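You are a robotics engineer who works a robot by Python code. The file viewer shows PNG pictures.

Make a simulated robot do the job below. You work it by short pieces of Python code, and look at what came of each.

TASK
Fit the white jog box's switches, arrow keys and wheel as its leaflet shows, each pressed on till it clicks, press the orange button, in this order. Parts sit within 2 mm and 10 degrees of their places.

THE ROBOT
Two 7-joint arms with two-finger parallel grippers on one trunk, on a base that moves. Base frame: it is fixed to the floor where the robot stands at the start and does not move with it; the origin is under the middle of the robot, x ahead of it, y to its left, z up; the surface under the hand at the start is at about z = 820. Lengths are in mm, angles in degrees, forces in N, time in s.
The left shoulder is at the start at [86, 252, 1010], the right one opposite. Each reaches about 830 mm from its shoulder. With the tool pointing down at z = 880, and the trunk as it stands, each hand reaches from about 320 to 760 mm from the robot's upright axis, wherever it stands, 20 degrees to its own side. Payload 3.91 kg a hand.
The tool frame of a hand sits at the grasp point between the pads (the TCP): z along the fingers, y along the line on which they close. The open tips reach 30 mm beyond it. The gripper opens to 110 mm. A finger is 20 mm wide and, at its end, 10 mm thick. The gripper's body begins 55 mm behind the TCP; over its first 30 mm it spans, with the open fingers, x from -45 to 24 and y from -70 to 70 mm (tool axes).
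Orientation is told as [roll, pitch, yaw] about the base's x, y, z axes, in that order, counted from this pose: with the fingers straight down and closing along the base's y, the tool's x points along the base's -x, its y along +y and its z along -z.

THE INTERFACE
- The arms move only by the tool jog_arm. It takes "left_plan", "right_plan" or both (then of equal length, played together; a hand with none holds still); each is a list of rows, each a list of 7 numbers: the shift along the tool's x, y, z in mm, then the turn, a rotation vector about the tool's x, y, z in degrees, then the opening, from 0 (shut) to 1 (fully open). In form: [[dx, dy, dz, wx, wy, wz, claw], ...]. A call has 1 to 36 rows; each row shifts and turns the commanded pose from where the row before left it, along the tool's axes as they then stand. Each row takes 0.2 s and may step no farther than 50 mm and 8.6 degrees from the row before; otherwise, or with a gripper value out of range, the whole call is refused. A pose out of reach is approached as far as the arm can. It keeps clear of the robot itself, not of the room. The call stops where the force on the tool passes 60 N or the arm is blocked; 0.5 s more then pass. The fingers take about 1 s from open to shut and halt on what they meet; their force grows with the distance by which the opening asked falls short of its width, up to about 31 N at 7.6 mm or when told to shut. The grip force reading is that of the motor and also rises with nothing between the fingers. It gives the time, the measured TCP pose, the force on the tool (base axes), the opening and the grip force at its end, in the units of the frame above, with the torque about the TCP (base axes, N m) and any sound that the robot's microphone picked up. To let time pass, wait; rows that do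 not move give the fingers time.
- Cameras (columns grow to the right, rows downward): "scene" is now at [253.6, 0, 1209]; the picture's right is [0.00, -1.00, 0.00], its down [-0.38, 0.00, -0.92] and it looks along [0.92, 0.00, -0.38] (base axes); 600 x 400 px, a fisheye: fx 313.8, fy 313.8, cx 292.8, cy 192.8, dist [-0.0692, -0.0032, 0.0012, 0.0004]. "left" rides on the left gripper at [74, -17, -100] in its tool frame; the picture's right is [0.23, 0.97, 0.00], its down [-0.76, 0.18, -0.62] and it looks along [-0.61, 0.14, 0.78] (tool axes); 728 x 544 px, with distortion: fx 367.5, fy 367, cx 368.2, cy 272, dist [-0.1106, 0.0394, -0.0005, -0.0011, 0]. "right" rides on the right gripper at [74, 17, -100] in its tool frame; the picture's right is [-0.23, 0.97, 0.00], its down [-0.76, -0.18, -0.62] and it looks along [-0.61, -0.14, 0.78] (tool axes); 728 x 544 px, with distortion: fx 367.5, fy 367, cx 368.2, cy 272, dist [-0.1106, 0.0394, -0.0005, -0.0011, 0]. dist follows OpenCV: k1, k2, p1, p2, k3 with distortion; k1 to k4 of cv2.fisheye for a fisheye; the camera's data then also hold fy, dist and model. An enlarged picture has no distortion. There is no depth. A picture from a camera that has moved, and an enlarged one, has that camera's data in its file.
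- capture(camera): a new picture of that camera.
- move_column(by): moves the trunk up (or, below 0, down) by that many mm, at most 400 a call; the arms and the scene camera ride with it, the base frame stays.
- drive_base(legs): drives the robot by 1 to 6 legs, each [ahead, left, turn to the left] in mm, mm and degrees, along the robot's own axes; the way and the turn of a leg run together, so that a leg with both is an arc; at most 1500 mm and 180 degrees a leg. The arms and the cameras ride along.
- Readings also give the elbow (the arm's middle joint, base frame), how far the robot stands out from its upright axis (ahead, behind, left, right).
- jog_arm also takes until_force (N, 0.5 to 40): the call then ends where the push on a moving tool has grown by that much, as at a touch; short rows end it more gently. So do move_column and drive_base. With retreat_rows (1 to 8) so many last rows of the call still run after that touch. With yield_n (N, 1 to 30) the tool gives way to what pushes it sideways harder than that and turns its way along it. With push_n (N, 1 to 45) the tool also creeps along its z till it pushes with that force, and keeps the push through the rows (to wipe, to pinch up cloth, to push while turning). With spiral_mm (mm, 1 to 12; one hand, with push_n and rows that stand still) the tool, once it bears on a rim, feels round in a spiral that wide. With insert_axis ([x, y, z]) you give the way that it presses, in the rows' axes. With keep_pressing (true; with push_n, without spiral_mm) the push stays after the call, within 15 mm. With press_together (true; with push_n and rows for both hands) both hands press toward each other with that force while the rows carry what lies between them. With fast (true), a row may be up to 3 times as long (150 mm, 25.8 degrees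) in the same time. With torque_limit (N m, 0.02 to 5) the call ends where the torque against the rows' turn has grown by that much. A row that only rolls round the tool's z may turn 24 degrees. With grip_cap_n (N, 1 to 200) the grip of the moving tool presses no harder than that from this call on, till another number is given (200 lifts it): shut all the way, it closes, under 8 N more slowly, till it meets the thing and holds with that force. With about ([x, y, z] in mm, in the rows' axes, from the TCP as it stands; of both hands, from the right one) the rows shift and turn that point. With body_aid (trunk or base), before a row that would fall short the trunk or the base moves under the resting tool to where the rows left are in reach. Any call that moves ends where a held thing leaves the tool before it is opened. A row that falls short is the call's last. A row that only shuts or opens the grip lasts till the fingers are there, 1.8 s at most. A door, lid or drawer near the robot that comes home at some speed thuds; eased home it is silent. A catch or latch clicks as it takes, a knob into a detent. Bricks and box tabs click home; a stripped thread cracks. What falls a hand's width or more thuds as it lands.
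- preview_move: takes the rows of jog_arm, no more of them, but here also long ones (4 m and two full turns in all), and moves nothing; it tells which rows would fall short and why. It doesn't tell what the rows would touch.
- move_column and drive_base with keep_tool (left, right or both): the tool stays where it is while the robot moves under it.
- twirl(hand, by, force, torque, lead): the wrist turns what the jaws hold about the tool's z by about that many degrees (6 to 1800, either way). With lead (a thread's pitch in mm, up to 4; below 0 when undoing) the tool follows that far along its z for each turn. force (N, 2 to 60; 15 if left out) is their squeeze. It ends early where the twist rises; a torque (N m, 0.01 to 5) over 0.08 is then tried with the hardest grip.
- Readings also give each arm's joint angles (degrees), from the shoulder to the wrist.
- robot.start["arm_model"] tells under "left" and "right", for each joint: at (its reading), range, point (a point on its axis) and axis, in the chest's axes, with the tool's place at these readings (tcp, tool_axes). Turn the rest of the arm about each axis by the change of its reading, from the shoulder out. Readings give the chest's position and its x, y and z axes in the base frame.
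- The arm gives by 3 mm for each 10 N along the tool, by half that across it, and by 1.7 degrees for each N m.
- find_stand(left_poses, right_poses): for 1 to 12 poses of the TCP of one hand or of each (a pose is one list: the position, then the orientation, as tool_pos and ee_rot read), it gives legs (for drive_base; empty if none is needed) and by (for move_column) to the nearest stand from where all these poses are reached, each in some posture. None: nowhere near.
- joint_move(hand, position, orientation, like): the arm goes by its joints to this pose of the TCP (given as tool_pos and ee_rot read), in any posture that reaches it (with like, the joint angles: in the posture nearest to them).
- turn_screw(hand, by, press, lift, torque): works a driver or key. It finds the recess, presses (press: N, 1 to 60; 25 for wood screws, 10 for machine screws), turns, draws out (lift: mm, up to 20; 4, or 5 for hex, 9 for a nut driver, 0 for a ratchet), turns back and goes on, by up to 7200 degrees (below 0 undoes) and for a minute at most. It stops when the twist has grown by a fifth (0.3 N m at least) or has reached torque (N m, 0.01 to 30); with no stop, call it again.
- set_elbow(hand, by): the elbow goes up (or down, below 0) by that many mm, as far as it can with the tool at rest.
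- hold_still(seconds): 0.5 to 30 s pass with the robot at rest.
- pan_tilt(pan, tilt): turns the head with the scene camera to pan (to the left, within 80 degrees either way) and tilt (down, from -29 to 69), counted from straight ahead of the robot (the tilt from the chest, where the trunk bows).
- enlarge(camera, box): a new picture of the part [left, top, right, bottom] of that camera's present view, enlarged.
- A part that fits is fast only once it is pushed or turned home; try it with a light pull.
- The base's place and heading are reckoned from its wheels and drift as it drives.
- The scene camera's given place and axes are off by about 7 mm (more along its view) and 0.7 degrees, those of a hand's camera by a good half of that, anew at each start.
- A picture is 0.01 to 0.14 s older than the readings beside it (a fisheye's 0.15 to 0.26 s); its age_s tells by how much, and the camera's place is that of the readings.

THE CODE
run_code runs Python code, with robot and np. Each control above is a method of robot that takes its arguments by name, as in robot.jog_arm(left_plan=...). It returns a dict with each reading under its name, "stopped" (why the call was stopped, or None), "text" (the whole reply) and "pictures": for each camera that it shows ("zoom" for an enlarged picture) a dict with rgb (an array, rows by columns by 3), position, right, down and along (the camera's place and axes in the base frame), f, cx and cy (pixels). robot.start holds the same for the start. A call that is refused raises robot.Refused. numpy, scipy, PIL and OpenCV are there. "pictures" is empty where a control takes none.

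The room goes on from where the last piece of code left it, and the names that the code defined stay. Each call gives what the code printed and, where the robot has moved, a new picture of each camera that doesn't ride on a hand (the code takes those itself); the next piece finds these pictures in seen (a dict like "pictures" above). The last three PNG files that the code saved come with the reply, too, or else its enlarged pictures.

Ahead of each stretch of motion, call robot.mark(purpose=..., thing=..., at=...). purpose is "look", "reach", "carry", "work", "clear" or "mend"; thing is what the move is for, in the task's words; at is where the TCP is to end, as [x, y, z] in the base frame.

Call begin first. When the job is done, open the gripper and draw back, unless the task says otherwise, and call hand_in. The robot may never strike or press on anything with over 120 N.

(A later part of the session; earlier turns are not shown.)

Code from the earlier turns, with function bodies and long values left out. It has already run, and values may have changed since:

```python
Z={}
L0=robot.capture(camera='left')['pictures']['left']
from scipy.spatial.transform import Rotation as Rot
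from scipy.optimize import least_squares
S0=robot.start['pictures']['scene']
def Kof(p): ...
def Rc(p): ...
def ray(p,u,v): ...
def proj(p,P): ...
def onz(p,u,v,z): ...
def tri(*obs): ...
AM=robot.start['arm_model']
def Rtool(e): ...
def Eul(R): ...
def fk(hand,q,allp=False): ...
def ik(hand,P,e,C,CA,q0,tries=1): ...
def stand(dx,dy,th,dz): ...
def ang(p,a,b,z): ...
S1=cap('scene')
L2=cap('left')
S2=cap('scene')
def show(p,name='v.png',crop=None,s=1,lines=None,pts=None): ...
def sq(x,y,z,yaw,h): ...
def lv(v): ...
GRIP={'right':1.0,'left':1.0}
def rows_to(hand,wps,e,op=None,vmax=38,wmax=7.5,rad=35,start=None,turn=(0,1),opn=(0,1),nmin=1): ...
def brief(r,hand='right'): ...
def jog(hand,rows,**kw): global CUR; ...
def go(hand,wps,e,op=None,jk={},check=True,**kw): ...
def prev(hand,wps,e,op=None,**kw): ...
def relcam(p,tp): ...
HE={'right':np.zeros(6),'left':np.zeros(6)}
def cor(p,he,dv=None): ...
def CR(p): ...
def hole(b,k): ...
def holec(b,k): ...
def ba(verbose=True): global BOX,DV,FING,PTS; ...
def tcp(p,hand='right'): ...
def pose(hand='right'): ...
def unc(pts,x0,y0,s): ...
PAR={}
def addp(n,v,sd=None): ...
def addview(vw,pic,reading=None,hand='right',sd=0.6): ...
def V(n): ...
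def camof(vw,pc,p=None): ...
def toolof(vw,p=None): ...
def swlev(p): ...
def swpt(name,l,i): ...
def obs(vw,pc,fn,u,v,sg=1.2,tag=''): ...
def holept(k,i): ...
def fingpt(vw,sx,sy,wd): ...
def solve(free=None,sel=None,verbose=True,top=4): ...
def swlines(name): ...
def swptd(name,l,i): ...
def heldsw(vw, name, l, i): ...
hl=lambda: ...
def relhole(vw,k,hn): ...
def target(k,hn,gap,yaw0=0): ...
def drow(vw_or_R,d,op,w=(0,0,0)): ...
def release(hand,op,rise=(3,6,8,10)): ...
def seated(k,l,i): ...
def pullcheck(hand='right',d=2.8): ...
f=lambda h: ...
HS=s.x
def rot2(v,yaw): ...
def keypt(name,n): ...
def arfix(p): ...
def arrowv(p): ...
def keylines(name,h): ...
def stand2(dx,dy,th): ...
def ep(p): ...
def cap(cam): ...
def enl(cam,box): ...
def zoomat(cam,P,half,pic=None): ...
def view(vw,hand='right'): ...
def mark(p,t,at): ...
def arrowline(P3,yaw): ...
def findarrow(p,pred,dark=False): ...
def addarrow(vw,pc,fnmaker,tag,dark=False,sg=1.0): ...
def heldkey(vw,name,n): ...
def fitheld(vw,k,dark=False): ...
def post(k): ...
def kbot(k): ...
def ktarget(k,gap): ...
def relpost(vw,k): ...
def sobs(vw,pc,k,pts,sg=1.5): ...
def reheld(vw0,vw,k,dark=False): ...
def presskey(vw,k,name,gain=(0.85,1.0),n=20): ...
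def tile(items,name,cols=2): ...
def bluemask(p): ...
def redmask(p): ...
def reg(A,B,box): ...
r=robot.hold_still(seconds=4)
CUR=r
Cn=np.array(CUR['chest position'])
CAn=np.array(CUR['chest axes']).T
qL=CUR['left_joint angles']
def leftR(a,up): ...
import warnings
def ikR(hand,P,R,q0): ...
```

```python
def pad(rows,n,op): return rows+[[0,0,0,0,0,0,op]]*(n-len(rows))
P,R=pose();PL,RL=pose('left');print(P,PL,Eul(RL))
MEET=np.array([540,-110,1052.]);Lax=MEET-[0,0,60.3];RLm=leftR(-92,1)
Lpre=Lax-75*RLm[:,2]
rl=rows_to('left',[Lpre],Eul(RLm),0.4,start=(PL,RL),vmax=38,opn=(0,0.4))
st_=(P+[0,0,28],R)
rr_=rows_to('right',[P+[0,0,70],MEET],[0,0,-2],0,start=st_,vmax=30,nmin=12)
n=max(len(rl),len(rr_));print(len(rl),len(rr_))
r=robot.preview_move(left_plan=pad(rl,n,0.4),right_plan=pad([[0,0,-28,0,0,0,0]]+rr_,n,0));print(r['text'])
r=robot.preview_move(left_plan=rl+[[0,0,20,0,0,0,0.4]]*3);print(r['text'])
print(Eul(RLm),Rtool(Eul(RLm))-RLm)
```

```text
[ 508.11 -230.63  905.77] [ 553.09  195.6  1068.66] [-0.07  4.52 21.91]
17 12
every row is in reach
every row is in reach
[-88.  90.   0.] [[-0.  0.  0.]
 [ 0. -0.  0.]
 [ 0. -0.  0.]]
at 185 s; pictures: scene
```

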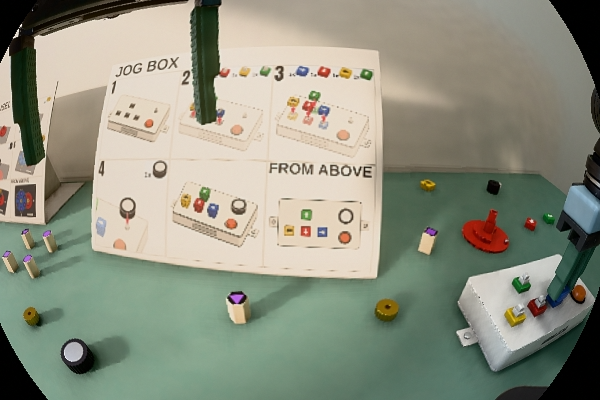

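```python
mark('mend','blue switch',[508.5,-230.8,925])
r=jog('right',[[0,0,-3,0,0,0,0],[0,0,-3.5,0,0,0,0],[0,0,-2.5,0,0,0,0]])
if 'snap' not in r['text']:
    r=jog('right',[[0,0,-z_,0,0,0,0] for z_ in(1,1,1,1,1,1,1.5,2,3,4,4)],until_force=4)
print(pose()[0])
```

```text
t 186.1 pos [509.0, -231.4, 905.6] rot [-0.3, -0.2, -2.0] F [0.5, -0.7, 2.3] T [0.0, -0.03, 0.0] w 24.3 gf 30.5 
  q [85.8, 130.4, -17.7, 138.7, 133.0, -89.8, 49.9] stopped: None
  >> right joints allow a turn about the tool's z of: [130.0, -240.0]
t 188.8 pos [508.3, -231.4, 923.9] rot [-0.3, 0.0, -1.9] F [-0.5, -0.4, -0.2] T [-0.04, -0.03, 0.02] w 24.3 gf 31.2 
  q [85.0, 131.1, -14.6, 136.0, 135.6, -92.4, 49.0] stopped: None
  >> right joints allow a turn about the tool's z of: [130.0, -240.0]
[ 507.37 -231.31  925.39]
at 189 s; pictures: scene
```

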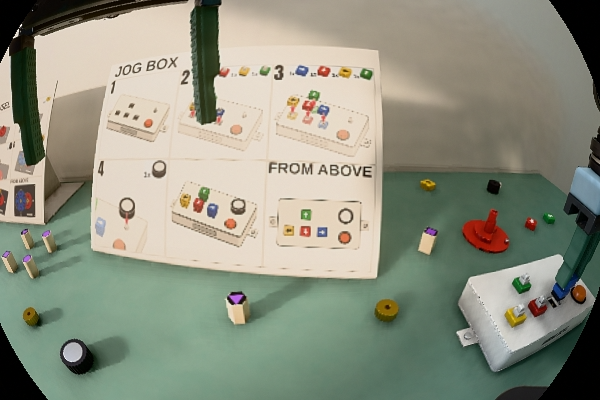

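```python
P,R=pose();PL,RL=pose('left')
rl=rows_to('left',[Lpre],Eul(RLm),0.4,start=(PL,RL),vmax=38,opn=(0,0.4))
rr_=rows_to('right',[P+[0,0,75],MEET],[0,0,-2],0,start=(P,R),vmax=25,nmin=13)
n=max(len(rl),len(rr_))
mark('mend','blue switch',MEET)
r=robot.jog_arm(left_plan=pad(rl,n,0.4),right_plan=pad(rr_,n,0));CUR=r;GRIP['left']=0.4;brief(r,'right');brief(r,'left');print(r['left_elbow'])
R65=view('R65');addp('heleft',np.zeros(6),[0.4]*3+[3]*3);L65=view('L65','left');print(toolof('R65')[0],toolof('L65'))
show(R65,'R.png');show(L65,'L.png')
```

```text
t 192.5 pos [542.7, -108.8, 1051.0] rot [0.1, 0.0, -1.9] F [-0.3, -0.2, 0.1] T [0.02, 0.0, 0.02] w 24.3 gf 30.8 
  q [47.3, 134.7, 34.5, 112.0, 148.2, -101.3, 64.1] stopped: None
  >> left joints allow a turn about the tool's z of: [320.0, -50.0]
  >> right joints allow a turn about the tool's z of: [120.0, -250.0]
t 192.5 pos [543.5, -35.9, 993.3] rot [170.7, 90.0, -101.4] F [-0.2, -0.3, -0.1] T [-0.05, 0.0, 0.0] w 44.4 gf 0.0 
  q [126.5, 2.5, -71.3, 98.2, 135.3, -26.5, 136.3] stopped: None
  >> left joints allow a turn about the tool's z of: [320.0, -50.0]
  >> right joints allow a turn about the tool's z of: [120.0, -250.0]
[434.2, 424.6, 895.8]
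[ 540.89 -108.84 1052.22] (array([541.79, -35.69, 992.56]), array([[-0.  , -1.  , -0.04],
       [ 0.  ,  0.04, -1.  ],
       [ 1.  , -0.  ,  0.  ]]))
at 193 s; pictures: scene, R.png, L.png
```

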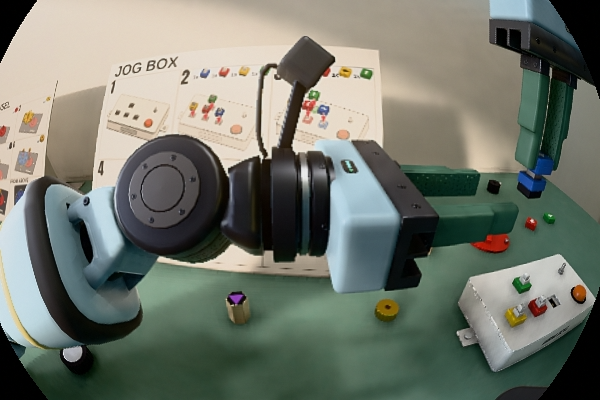

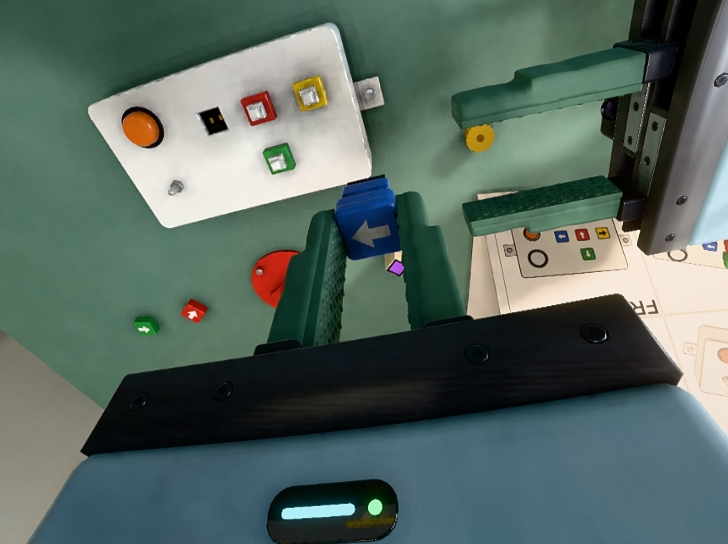

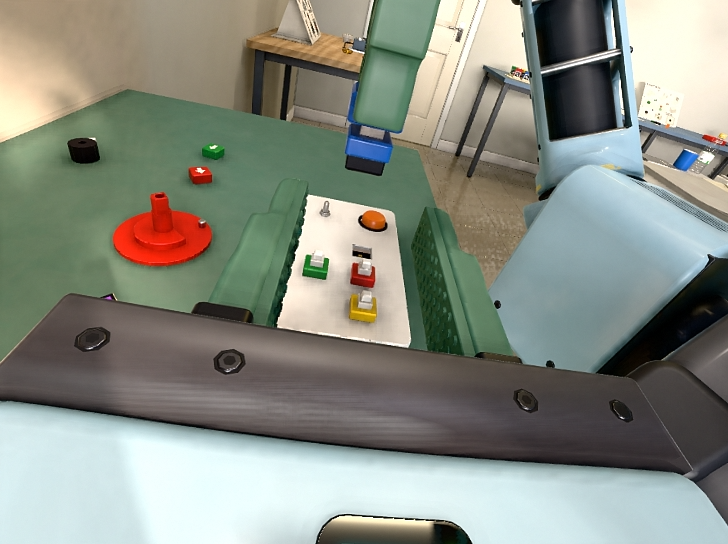

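```python
Z['R65l']=enl('right',[420,80,640,244]);Z['S65']=enl('scene',[440,120,580,260]);Z['L65s']=enl('left',[270,110,460,252])
Z['L65b']=enl('left',[280,190,470,332])
PR_,RR_=toolof('R65');PL,RL=toolof('L65')
def finglines(P,R,w):
    return [np.array([P+R@[sx*9.72,s*(w/2+0.8),z] for sx,z in((1,0),(1,30),(-1,30),(-1,0))]) for s in(1,-1)]
base=lambda z,h:sq(*(PR_+RR_@(V('hB4')[:3]-[0,0,z])),-1.7,h)
ln=finglines(PL,RL,44.4)+[base(0,9),base(6.85,10.1)]
show(camof('R65','R65l'),'a.png',lines=ln);show(cor(Z['S65'],HS),'b.png',lines=ln);show(camof('L65','L65s'),'c.png',lines=ln)
```

```text
at 193 s; pictures: a.png, b.png, c.png
```

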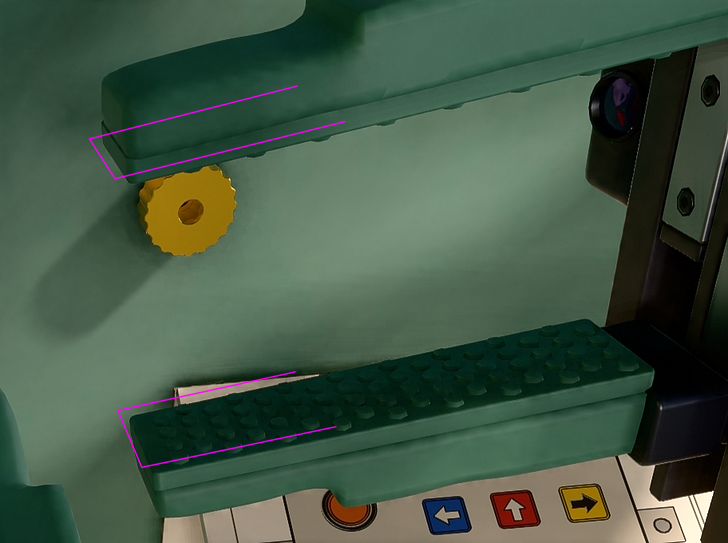

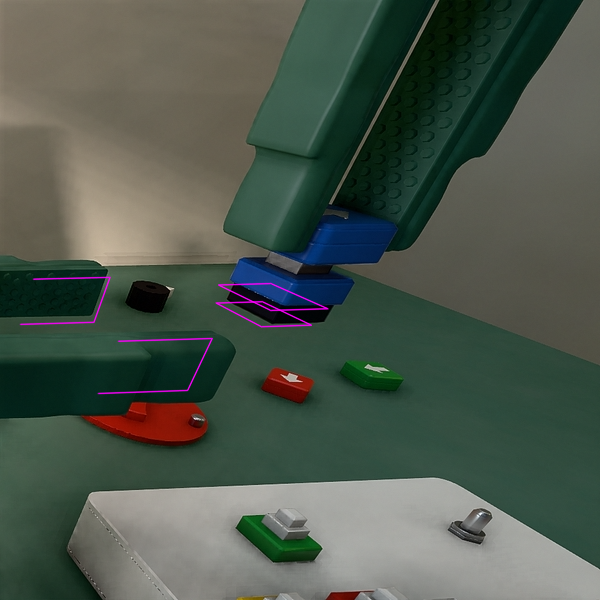

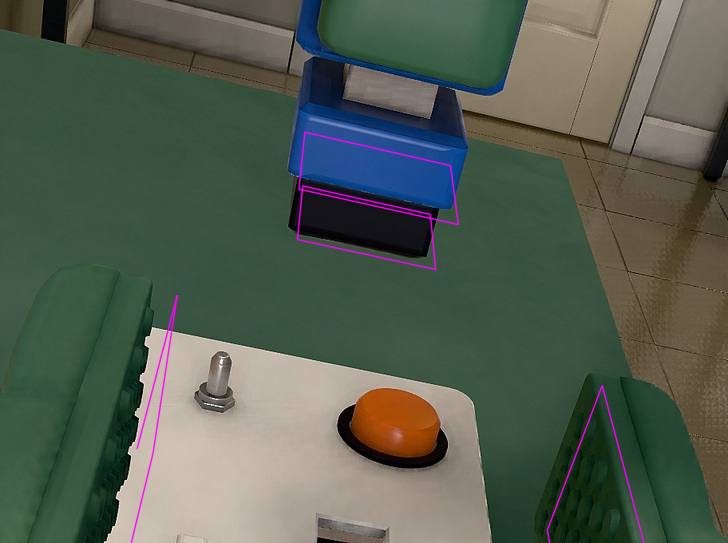

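```python
Z['L65c']=enl('left',[285,240,407,331]);Z['L65k']=enl('left',[140,125,262,216]);show(Z['L65c'],'a.png');show(Z['L65k'],'b.png');show(Z['L65s'],'c.png')
```

```text
at 193 s; pictures: a.png, b.png, c.png
```

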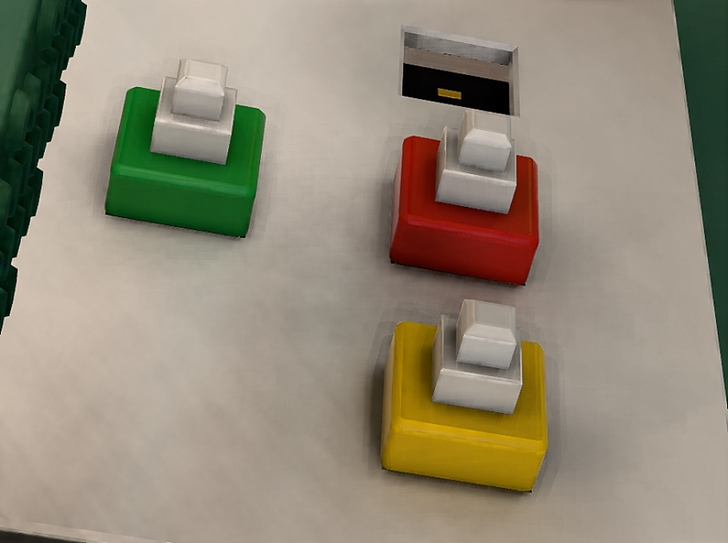

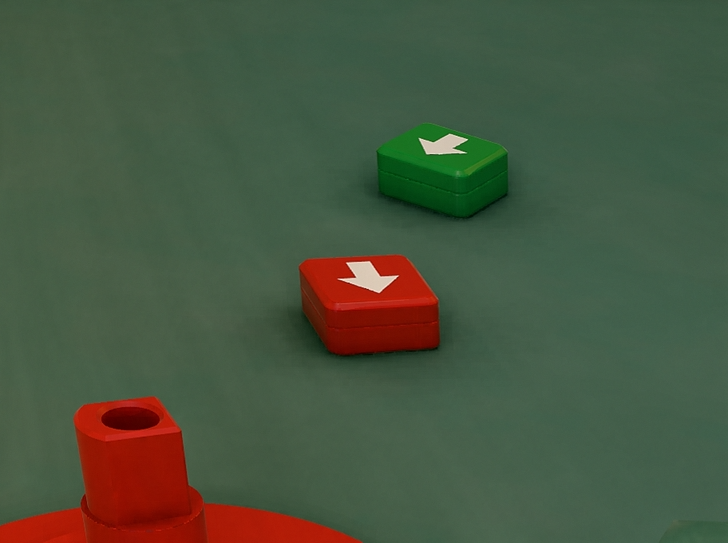

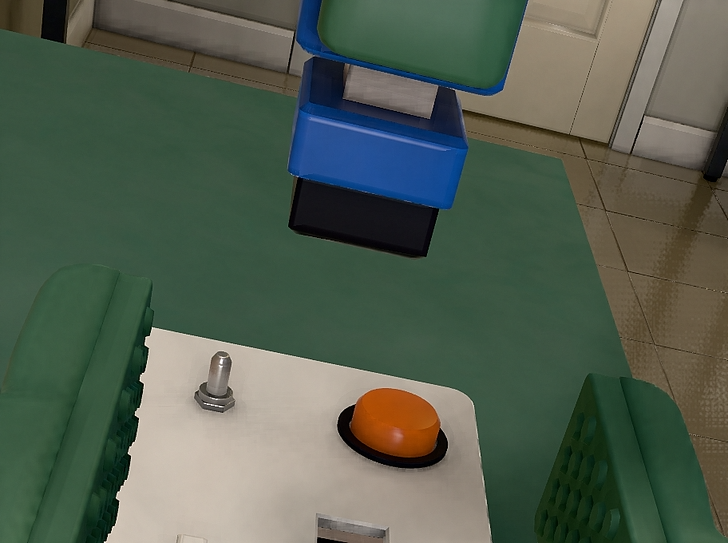

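```python
sobs('L65','L65c','G',[(3,0,150,151),(3,1,225,164),(4,0,154,123),(4,1,231,135)]);sobs('L65','L65c','R',[(3,0,435,201),(3,1,509,212),(4,0,439,173),(4,1,515,184)])
sobs('L65','L65c','Y',[(3,0,432,401),(3,1,513,414),(4,0,435,372),(4,1,520,383)]);sobs('L65','L65c','B',[('h',3,401,24),('h',2,518,46),('h',0,401,95),('h',1,520,117)])
for nm,pts in[('Rk',dict(tip=(379,293),hl=(398,275),hr=(337,279),tl=(369,261),tr=(345,262))),('Gk',dict(tip=(427,155),hl=(466,153),hr=(418,138),tl=(468,138),tr=(452,133)))]:
    for n,(u,v) in pts.items():obs('L65','L65k',keypt(nm,n),u,v,1.5,nm+n)
obs('L65','L65s',lambda p:p['shaft'],222,353,2,'shaft')
for l,i,u,v in[(0,0,290,230),(0,1,426,258),(3,0,342,97),(3,1,430,118)]:obs('L65','L65s',heldsw('R65','hB4',l,i),u,v,2.5,'hB4x')
for sx,sy,u,v in[(1,-1,152,279),(1,1,588,374),(-1,1,535,522)]:obs('L65','L65s',fingpt('L65',sx,sy,44.4),u,v,3,'fingL')
for sx,sy,u,v in[(1,1,131,183),(1,-1,152,476),(-1,-1,130,415)]:obs('R65','R65l',fingpt('L65',sx,sy,44.4),u,v,2.5,'fingLx')
PAR['dvL65'][2][3:]=1.5;PAR['dvR65'][2][3:]=1.0
solve(['heleft','dvL65','dvR65'],lambda o:o[0] in('L65','R65'),top=8)
PR_,RR_=toolof('R65');PL,RL=toolof('L65');bc=PR_+RR_@V('hB4')[:3];print('base bottom centre',bc,'in left tool',RL.T@(bc-PL),np.degrees(Rot.from_matrix(RL.T@leftR(-90+Eul(RR_)[2]+V('hB4')[3],1)).as_rotvec()))
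```

```text
heleft [-0.06  0.1   0.1   1.59  0.35  3.57] sd [0.12 0.1  0.1  0.31 0.36 0.74]
dvL65 [ 0.   -0.01 -0.01  1.    1.44  1.31] sd [0.08 0.08 0.08 0.37 0.64 0.54]
dvR65 [-0.01  0.01  0.01  0.08 -0.3  -1.44] sd [0.08 0.08 0.08 0.35 0.65 0.46]
rms 1.15 [('L65c', 'sY40', np.float64(3.3)), ('L65c', 'sR40', np.float64(2.8)), ('L65c', 'B0', np.float64(2.0)), ('L65c', 'sR31', np.float64(1.8)), ('L65c', 'sG40', np.float64(1.6)), ('L65k', 'Gktr', np.float64(1.6)), ('R65l', 'fingLx', np.float64(1.6)), ('L65c', 'sY41', np.float64(1.3))]
base bottom centre [ 541.17 -109.12  996.34] in left tool [ 3.17 -0.79 74.98] [ 0.37 -0.03 -0.11]
at 193 s; pictures: none, as the robot has not moved
```

```python
TL=PL+RL@np.array([-1.5,-0.8,56]);mark('mend','blue switch',TL)
r=go('left',[TL],Eul(leftR(-91.7,1)),0.4,start=(PL,RL),vmax=12)
R66=view('R66');L66=view('L66','left')
Z['R66']=enl('right',[280,130,480,280]);Z['L66']=enl('left',[280,150,460,284]);Z['S66']=enl('scene',[490,150,570,230])
```

```text
t 194.2 pos [542.5, -92.2, 992.2] rot [142.6, 90.0, -129.2] F [0.0, 0.5, -0.1] T [0.03, 0.01, 0.02] w 44.4 gf 0.1 
  q [128.7, -5.7, -73.9, 93.0, 133.1, -22.2, 137.9] stopped: None
  >> left joints allow a turn about the tool's z of: [320.0, -50.0]
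at 194 s; pictures: scene, 480_zoom.png, 481_zoom.png, 482_zoom.png
```

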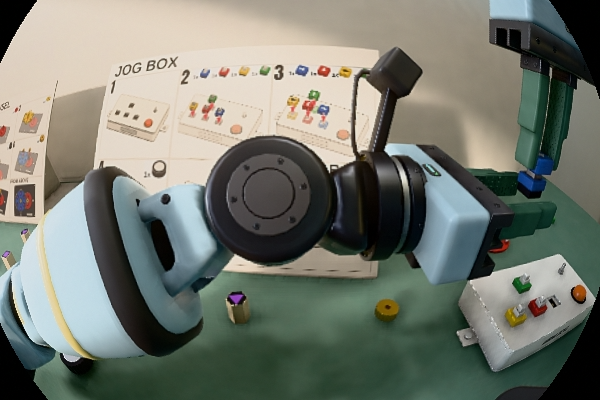

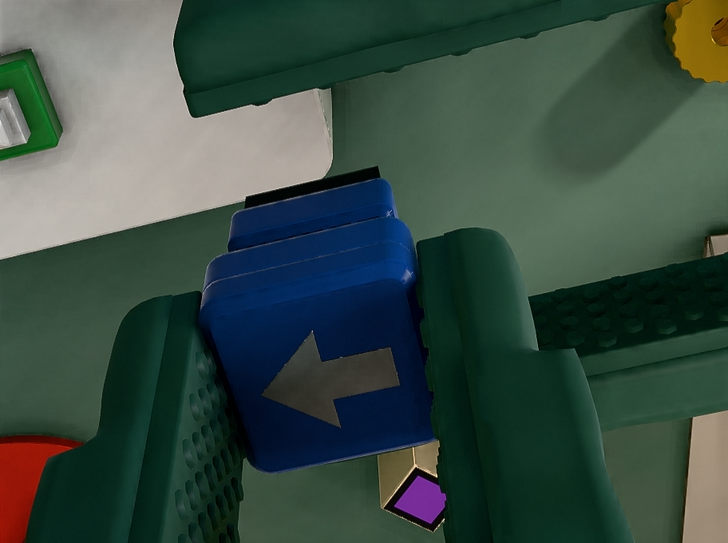

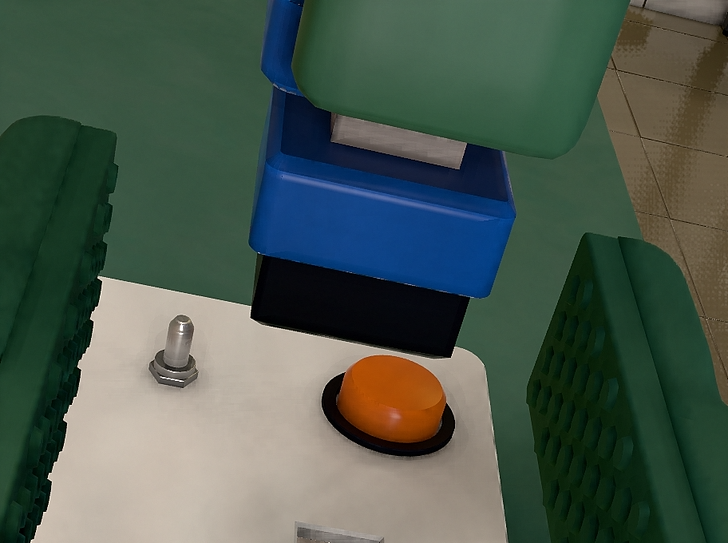

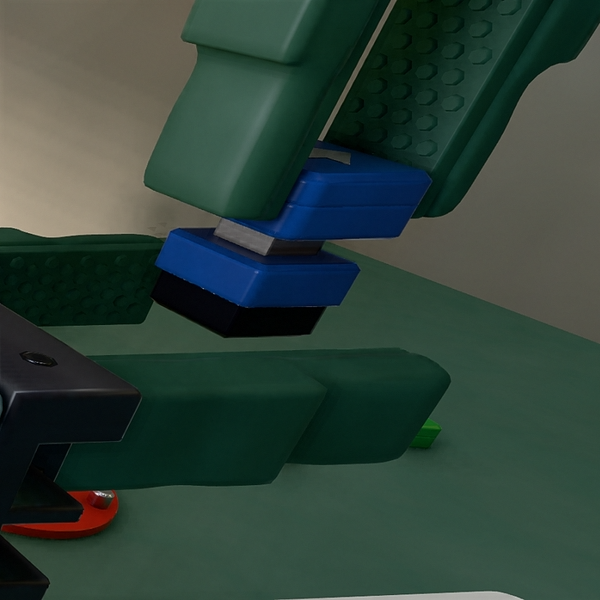

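```python
for l,i,u,v in[(0,0,250,320),(0,1,451,359),(3,0,331,141),(3,1,460,169)]:obs('L66','L66',heldsw('R66','hB4',l,i),u,v,2.5,'hB4x')
for sx,sy,u,v in[(1,-1,115,133),(1,1,585,233),(-1,1,526,390)]:obs('L66','L66',fingpt('L66',sx,sy,44.4),u,v,3,'fingL')
obs('L66','L66',lambda p:p['shaft'],183,319,2,'shaft')
obs('R66','R66',fingpt('L66',1,1,44.4),190,117,2.5,'fingLx')
PAR['dvL66'][2][3:]=1.5;PAR['dvR66'][2][3:]=1.0
solve(['heleft','dvL65','dvR65','dvL66','dvR66'],lambda o:o[0] in('L65','R65','L66','R66'),top=8)
PR_,RR_=toolof('R66');PL,RL=toolof('L66');bc=PR_+RR_@V('hB4')[:3];print('in left tool',RL.T@(bc-PL),np.degrees(Rot.from_matrix(RL.T@leftR(-90+Eul(RR_)[2]+V('hB4')[3],1)).as_rotvec()))
```

```text
heleft [-0.09  0.08  0.11  1.62  0.3   3.55] sd [0.11 0.09 0.1  0.27 0.31 0.55]
dvL65 [-0.01 -0.01 -0.01  0.98  1.42  1.33] sd [0.07 0.08 0.08 0.35 0.54 0.51]
dvR65 [-0.01  0.01  0.01  0.05 -0.32 -1.4 ] sd [0.08 0.08 0.08 0.34 0.58 0.45]
dvL66 [ 0.01 -0.01  0.01  0.25  1.5   0.72] sd [0.08 0.08 0.08 0.6  0.86 0.7 ]
dvR66 [-0.01 -0.    0.    0.08 -0.34 -1.29] sd [0.08 0.08 0.08 0.55 0.81 0.65]
rms 1.06 [('L65c', 'sY40', np.float64(3.3)), ('L65c', 'sR40', np.float64(2.8)), ('L65c', 'B0', np.float64(2.0)), ('L65c', 'sR31', np.float64(1.8)), ('L65k', 'Gktr', np.float64(1.6)), ('L65c', 'sG40', np.float64(1.6)), ('R65l', 'fingLx', np.float64(1.6)), ('L65c', 'sY41', np.float64(1.3))]
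in left tool [ 5.49  0.47 18.36] [-0.06 -0.05  0.02]
at 194 s; pictures: none, as the robot has not moved
```

```python
r=jog('left',[[0.7,0.4,0,0,0,0,0.4],[0,0,0,0,0,0,0]]);print('right F',r['right_contact_force'])
Z['L67']=enl('left',[280,150,460,284])
if 16<r['left_grip_width']<19.3:
    mark('mend','blue arrow key',PR_+[0,0,22])
    r=jog('right',[[0,0,-z_,0,0,0,0] for z_ in(1.5,1.5,1.5,1.5,1.5,1.5,2,2.5,3,3,2.5)],until_force=24);print('left F',r['left_contact_force'],r['left_grip_width'])
R68=view('R68');L68=view('L68','left')
Z['L68']=enl('left',[280,130,460,264]);Z['S68']=enl('scene',[490,150,570,230])
```

```text
t 195.1 pos [542.3, -91.9, 991.6] rot [119.1, 90.0, -152.7] F [-0.3, 0.4, -0.9] T [0.03, 0.01, 0.01] w 17.0 gf 30.9 
  q [128.8, -5.6, -73.9, 93.1, 133.1, -22.1, 138.2] stopped: None
  >> left joints allow a turn about the tool's z of: [320.0, -50.0]
right F [0.3, 0.5, 0.6]
t 197.6 pos [541.7, -110.5, 1072.5] rot [0.1, 0.0, -1.9] F [-0.2, -0.2, 0.8] T [0.0, 0.01, 0.02] w 24.3 gf 30.6 
  q [47.0, 136.4, 35.5, 107.8, 149.4, -104.0, 62.8] stopped: None
  >> right joints allow a turn about the tool's z of: [120.0, -250.0]
  >> heard: pop
left F [-0.1, 0.4, -0.4] 17.0
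at 198 s; pictures: scene, 485_zoom.png, 489_zoom.png, 490_zoom.png
```

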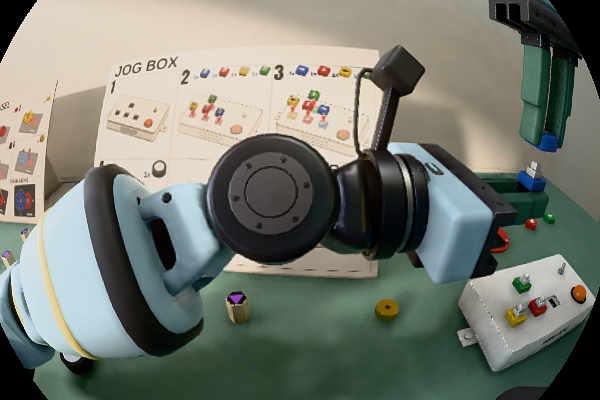

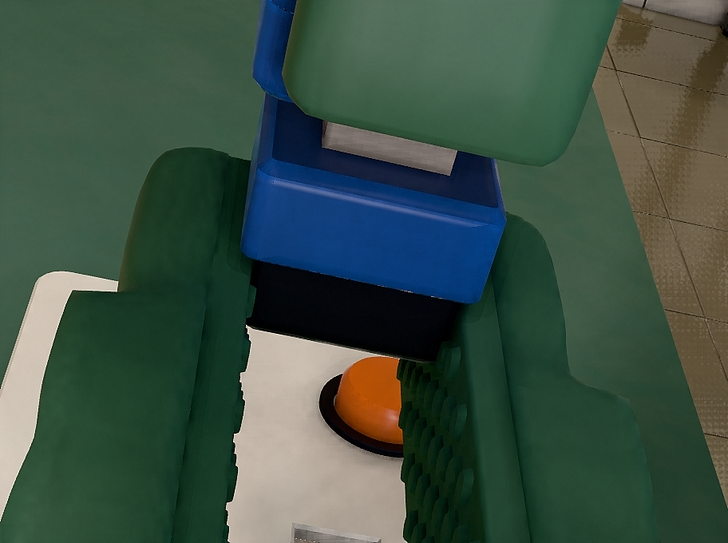

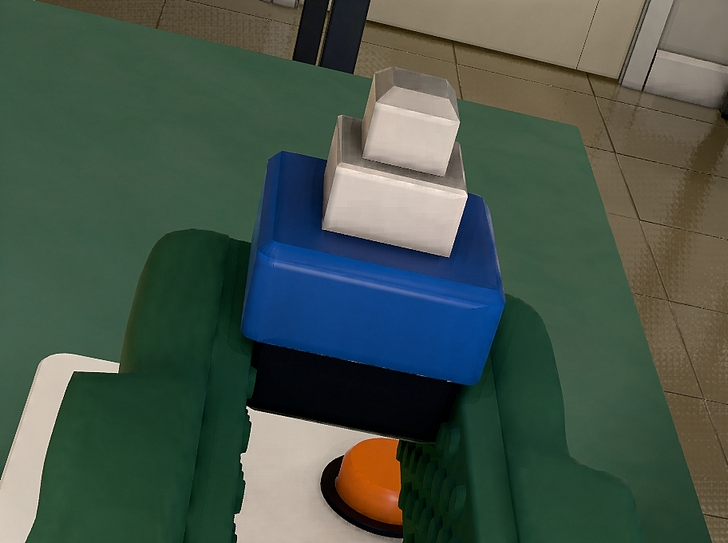

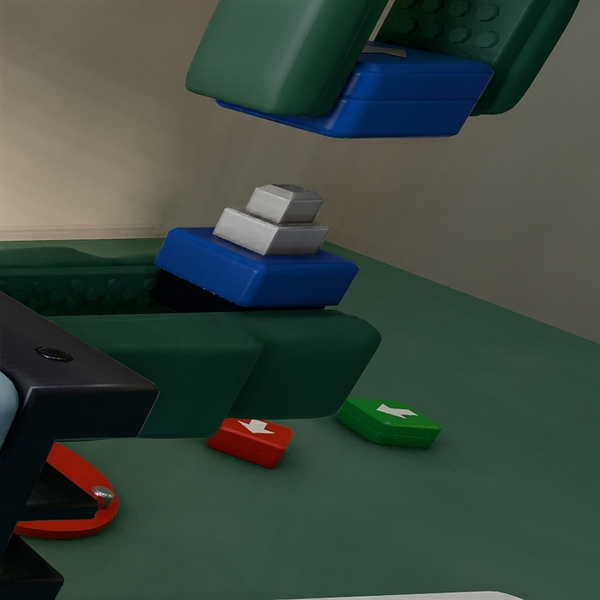

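```python
P,R=toolof('R68');PK=np.array([551,-236,V('box')[2]+34.0])
mark('mend','blue arrow key',PK)
wp=[P+[0,-10,6],[548,-232,1065],PK+[0,0,16]]
prev('right',wp,[0,0,-1.7],0,start=(P,R),vmax=34,rad=45)
go('right',wp,[0,0,-1.7],0,start=(P,R),vmax=34,rad=45)
R69=view('R69');P,R=toolof('R69');print(P)
r=go('right',[PK-[0,0,4]],[0,0,-1.7],0,start=(P,R),vmax=4,jk=dict(until_force=2.5))
R70=view('R70');print(toolof('R70')[0]);Z['R70']=enl('right',[290,140,460,267]);Z['S70']=zoomat('scene',PK-[0,0,25],30)
```

```text
11 rows every row is in reach
t 200.3 pos [553.2, -236.4, 909.7] rot [0.1, 0.0, -1.9] F [0.6, 0.6, -1.1] T [-0.04, 0.01, 0.0] w 24.2 gf 31.2 
  q [80.3, 120.6, -13.6, 131.0, 127.2, -95.2, 52.1] stopped: None
  >> right joints allow a turn about the tool's z of: [140.0, -230.0]
[ 551.91 -235.97  910.04]
t 202.3 pos [552.7, -234.3, 892.5] rot [0.1, 0.0, -1.7] F [0.7, -1.0, 0.5] T [0.01, 0.0, 0.0] w 24.2 gf 30.8 
  q [81.8, 120.3, -17.1, 133.2, 125.3, -93.2, 52.4] stopped: stopped in row 8 (right hand): the force on the tool changed by as much as was asked; the commanded pose now lies on the row's line, as far along as the tool got
  >> right joints allow a turn about the tool's z of: [140.0, -230.0]
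  >> stopped in row 8 (right hand): the force on the tool changed by as much as was asked; the commanded pose now lies on the row's line, as far along as the tool got
[ 550.93 -234.36  893.23]
at 202 s; pictures: scene, 497_zoom.png, 499_zoom.png
```

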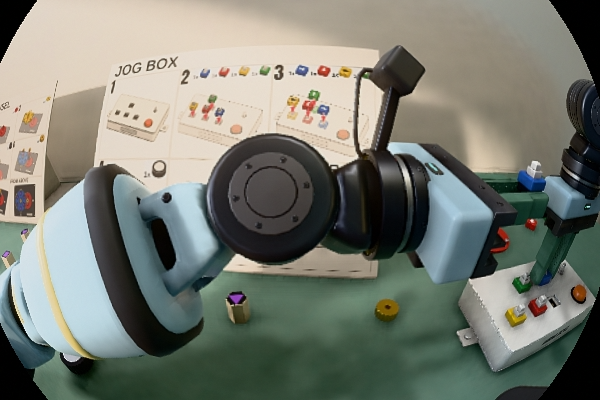

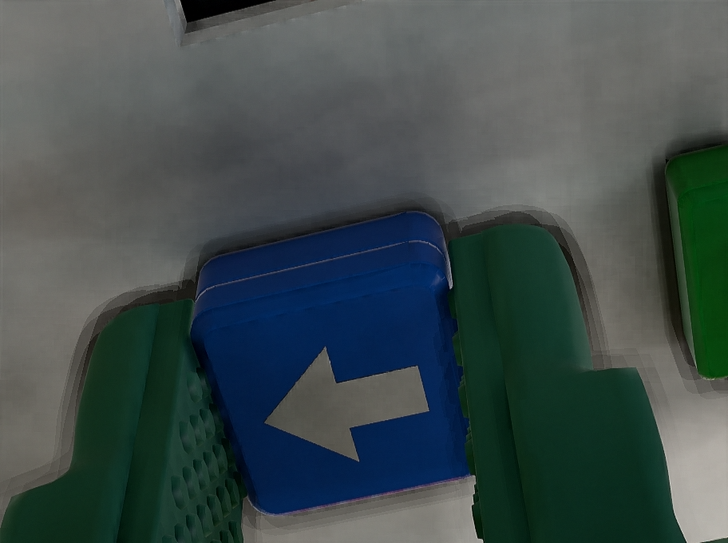

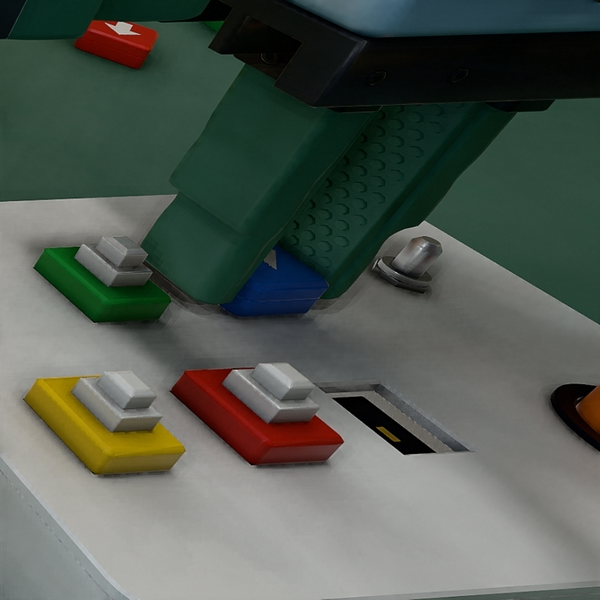

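```python
P,R=toolof('R70');mark('clear','blue arrow key',P+[0,0,27])
jog('right',release('right',0.3))
P,R=pose();SB=np.array([541.2,-109.2,996.2])
mark('mend','blue switch',SB+[0,0,40.6]);GRIP['right']=0.33
go('right',[[548,-232,1078],SB+[0,-15,84],SB+[0,0,72]],[0,0,-1.7],0.33,start=(P,R),vmax=36,rad=45)
R71=view('R71');L71=view('L71','left');print(toolof('R71')[0])
Z['R71']=zoomat('right',SB+[0,0,15],61,R71);Z['S71']=enl('scene',[490,150,570,230])
```

```text
t 204.2 pos [551.9, -236.9, 920.3] rot [0.2, 0.0, -1.7] F [0.1, 0.9, -0.1] T [0.02, -0.01, 0.01] w 33.3 gf 0.1 
  q [80.0, 121.2, -11.8, 130.0, 128.6, -96.3, 51.6] stopped: None
  >> right joints allow a turn about the tool's z of: [140.0, -230.0]
t 206.6 pos [542.8, -109.6, 1066.6] rot [-0.1, 0.0, -1.7] F [1.0, 0.5, 0.1] T [0.0, 0.0, -0.02] w 36.0 gf 0.0 
  q [47.0, 136.7, 34.8, 108.8, 149.2, -103.0, 62.4] stopped: None
  >> right joints allow a turn about the tool's z of: [120.0, -250.0]
[ 541.2  -109.06 1067.43]
at 207 s; pictures: scene, 506_zoom.png, 507_zoom.png
```

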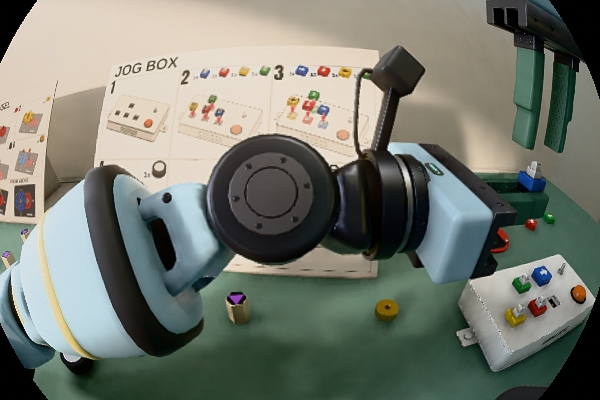

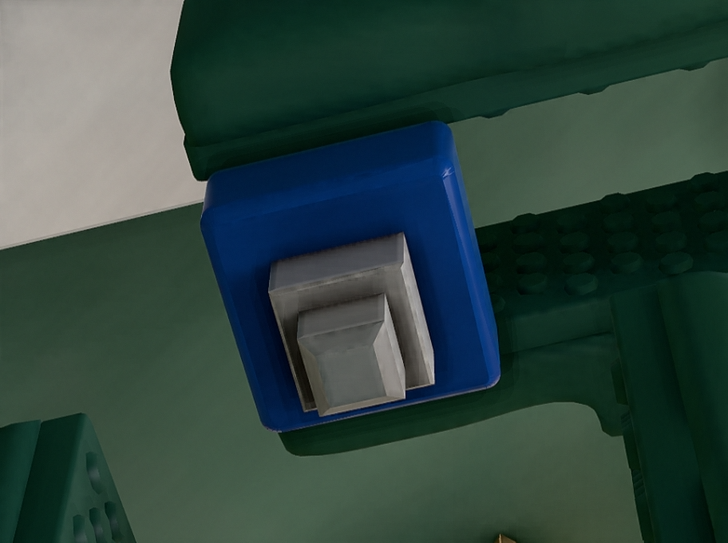

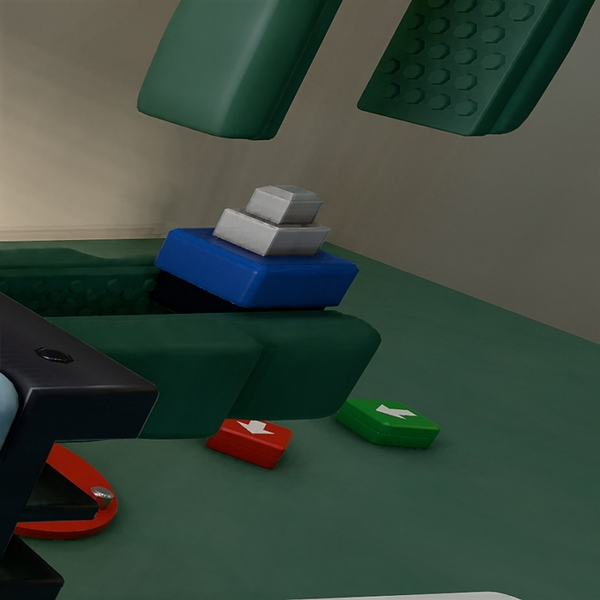

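```python
addp('fsw',np.r_[SB,-1.7],[3,3,0.7,2])
def freesw(l,i):
    def f(p):
        h,z=swlev(p)[l];x,y,z0,yaw=p['fsw'];return sq(x,y,z0+z,yaw,h)[i]
    return f
for l,i,u,v in[(3,2,272,263),(3,1,404,232),(4,2,269,291),(4,1,404,261),(4,0,434,383),(4,3,303,411),(5,2,298,313),(5,1,383,293),(6,2,297,340),(6,1,383,319),(6,0,405,398),(6,3,319,417),(7,2,317,357),(7,1,373,344)]:obs('R71','R71',freesw(l,i),u,v,1.5,'fsw')
solve(['fsw'],lambda o:o[6]=='fsw')
x,y,z0,yaw=V('fsw');P,R=toolof('R71')
prev('right',[[x,y,z0+60],[x,y,z0+40.6]],[0,0,yaw],0.33,start=(P,R),vmax=6)
r=go('right',[[x,y,z0+60],[x,y,z0+40.6]],[0,0,yaw],0.33,start=(P,R),vmax=6,jk=dict(until_force=3),turn=(0,0.5))
R72=view('R72');L72=view('L72','left');print(toolof('R72')[0])
Z['R72']=enl('right',[285,165,455,292]);Z['S72']=enl('scene',[490,150,570,230])
```

```text
fsw [ 540.13 -110.89  995.93   -1.77] sd [0.27 0.09 0.55 0.36]
rms 1.14 [('R71', 'fsw', np.float64(1.9)), ('R71', 'fsw', np.float64(1.6)), ('R71', 'fsw', np.float64(1.4)), ('R71', 'fsw', np.float64(1.3))]
8 rows every row is in reach
t 208.5 pos [541.4, -111.5, 1035.2] rot [0.0, 0.0, -1.7] F [-0.8, 1.0, -1.1] T [-0.03, 0.0, 0.01] w 36.0 gf 0.2 
  q [47.6, 133.9, 32.9, 114.8, 147.2, -99.1, 64.1] stopped: None
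  >> right joints allow a turn about the tool's z of: [120.0, -250.0]
[ 540.56 -111.14 1035.8 ]
at 208 s; pictures: scene, 513_zoom.png, 514_zoom.png
```

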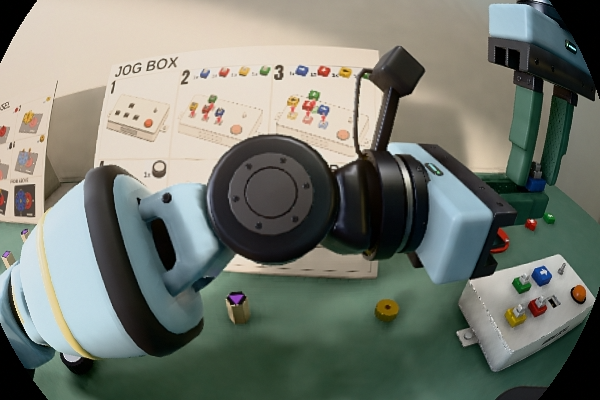

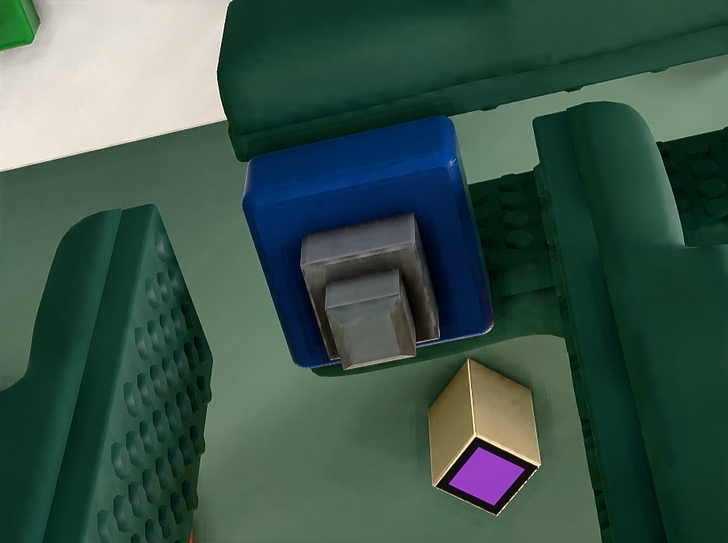

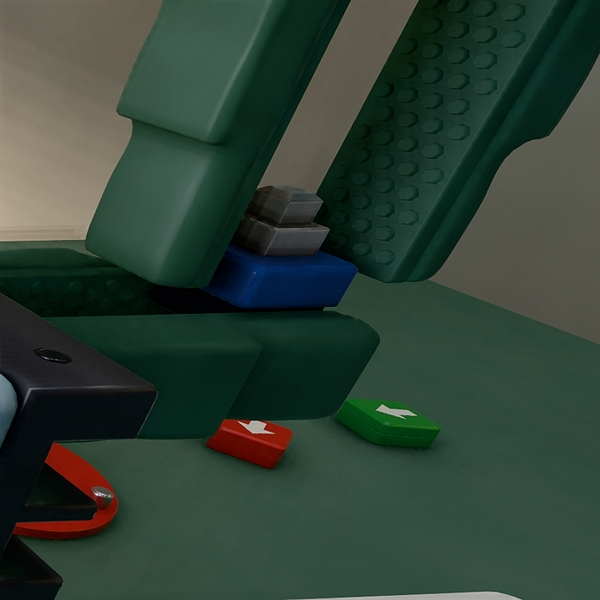

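```python
r=jog('right',[[0,0,0,0,0,0,0]]);print('left F',r['left_contact_force'])
if 18.5<r['right_grip_width']<21.5:
    PL,RL=pose('left');mark('clear','blue switch',PL-55*RL[:,2])
    jog('left',[[0,0,0,0,0,0,0.4]]+[[0,0,-z_,0,0,0,0.4] for z_ in(5,10,15,15,10)])
R73=view('R73');Z['R73']=enl('right',[310,175,432,266]);show(Z['R73'],'a.png')
# wheel, from the earlier left pictures
print(onz(cor(L2,HE['left']),535,152,838),onz(cor(L0,HE['left']),579,198,838),tri((cor(L2,HE['left']),535,152),(cor(L0,HE['left']),579,198)))
PL,RL=pose('left')
for yw in(22,-20,60):
    prev('left',[[520,200,1010],[515,316,960]],[0,0,yw],0.55,start=(PL,RL),vmax=38)
```

```text
t 209.0 pos [541.8, -110.8, 1035.7] rot [-0.2, 0.1, -2.2] F [-0.4, -0.5, 0.5] T [0.02, 0.0, 0.01] w 20.0 gf 31.1 
  q [47.6, 134.2, 32.9, 114.8, 147.3, -98.9, 64.6] stopped: None
  >> left_mean force: [0.04, 0.03, 0.26]
  >> right_mean force: [0.06, 0.06, 0.28]
  >> right joints allow a turn about the tool's z of: [120.0, -250.0]
left F [0.1, -0.3, 0.9]
t 210.9 pos [543.4, -37.4, 992.6] rot [134.5, 90.0, -137.3] F [1.0, -0.5, 0.6] T [0.0, -0.01, -0.01] w 43.7 gf 0.1 
  q [126.3, 2.2, -71.2, 98.3, 133.8, -26.1, 137.5] stopped: None
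  >> left joints allow a turn about the tool's z of: [330.0, -50.0]
[522.02 316.53 838.  ] [520.   316.71 838.  ] (array([521.9 , 319.85, 833.06]), [0.6, 0.6])
17 rows every row is in reach
20 rows every row is in reach
15 rows every row is in reach
at 211 s; pictures: scene, a.png
```

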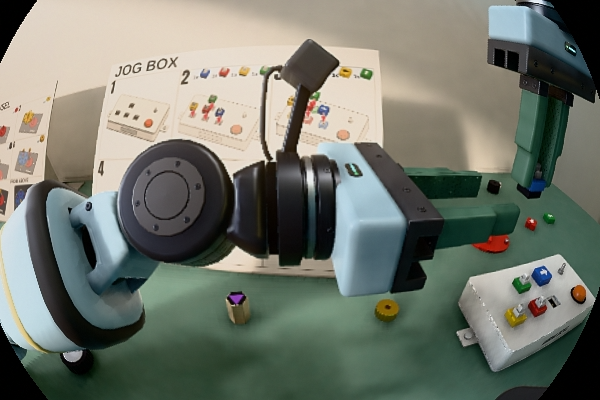

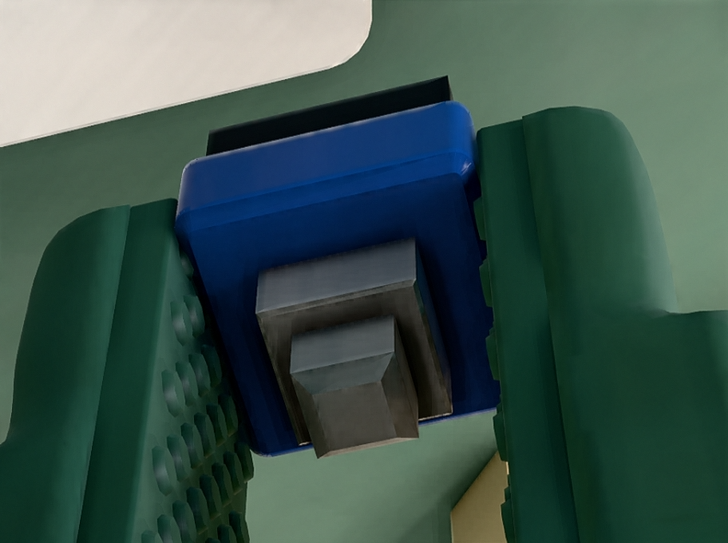

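```python
addp('hB5',[0,0,39.8,0],[3,0.3,0.7,1])
for l,i,u,v in [(0,2,209,131),(0,1,448,75),(3,2,259,272),(3,1,415,239),(4,2,256,315),(4,1,415,282),(4,0,453,413),(4,3,300,445),(5,2,292,337),(5,1,393,315),(6,2,290,375),(6,1,394,352),(6,0,419,437),(6,3,317,458),(7,2,312,395),(7,1,381,381)]:obs('R73','R73',heldsw('R73','hB5',l,i),u,v,1.5,'hB5')
solve(['hB5'],lambda o:o[6]=='hB5')
P,R=toolof('R73');T,e=target('B','hB5',22)
rl=rows_to('left',[[525,200,1010],[521,317,950]],[0,0,22],0.55,start=(PL,RL),vmax=38,opn=(0,0.01))
rr_=rows_to('right',[[512,-225,1000],T],e,0,start=(P,R),vmax=28,nmin=12,rad=50)
n=max(len(rl),len(rr_))
print(robot.preview_move(left_plan=pad(rl,n,0.55),right_plan=pad(rr_,n,0))['text'])
mark('carry','blue switch',target('B','hB5',-7)[0])
r=robot.jog_arm(left_plan=pad(rl,n,0.55),right_plan=pad(rr_,n,0));CUR=r;GRIP['left']=0.55;brief(r,'right');brief(r,'left');print(r['left_elbow'])
R74=view('R74');Z['R74']=enl('right',[305,140,435,237]);Z['R74r']=zoomat('right',post('R')-[0,0,8],61,R74)
L74=view('L74','left');show(Z['R74'],'a.png');show(Z['R74r'],'b.png');show(L74,'L.png')
```

```text
hB5 [ 0.39 -0.19 40.45  0.15] sd [0.22 0.06 0.36 0.26]
rms 1.16 [('R73', 'hB5', np.float64(1.9)), ('R73', 'hB5', np.float64(1.7)), ('R73', 'hB5', np.float64(1.6)), ('R73', 'hB5', np.float64(1.4))]
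every row is in reach
t 214.8 pos [511.2, -230.4, 920.1] rot [0.0, 0.0, -1.7] F [-0.7, -0.5, 0.0] T [0.01, 0.01, 0.01] w 20.0 gf 30.6 
  q [89.4, 119.7, -13.4, 136.1, 131.9, -100.4, 57.2] stopped: None
  >> left joints allow a turn about the tool's z of: [250.0, -100.0]
  >> right joints allow a turn about the tool's z of: [130.0, -240.0]
t 214.8 pos [521.3, 319.3, 952.6] rot [-0.2, 0.0, 22.1] F [-0.3, 0.6, 0.0] T [0.0, 0.0, 0.02] w 60.8 gf 0.0 
  q [150.6, 27.7, -74.2, 98.9, 112.7, -110.8, 78.4] stopped: None
  >> left joints allow a turn about the tool's z of: [250.0, -100.0]
  >> right joints allow a turn about the tool's z of: [130.0, -240.0]
[341.0, 537.6, 1020.8]
at 215 s; pictures: scene, a.png, b.png, L.png
```

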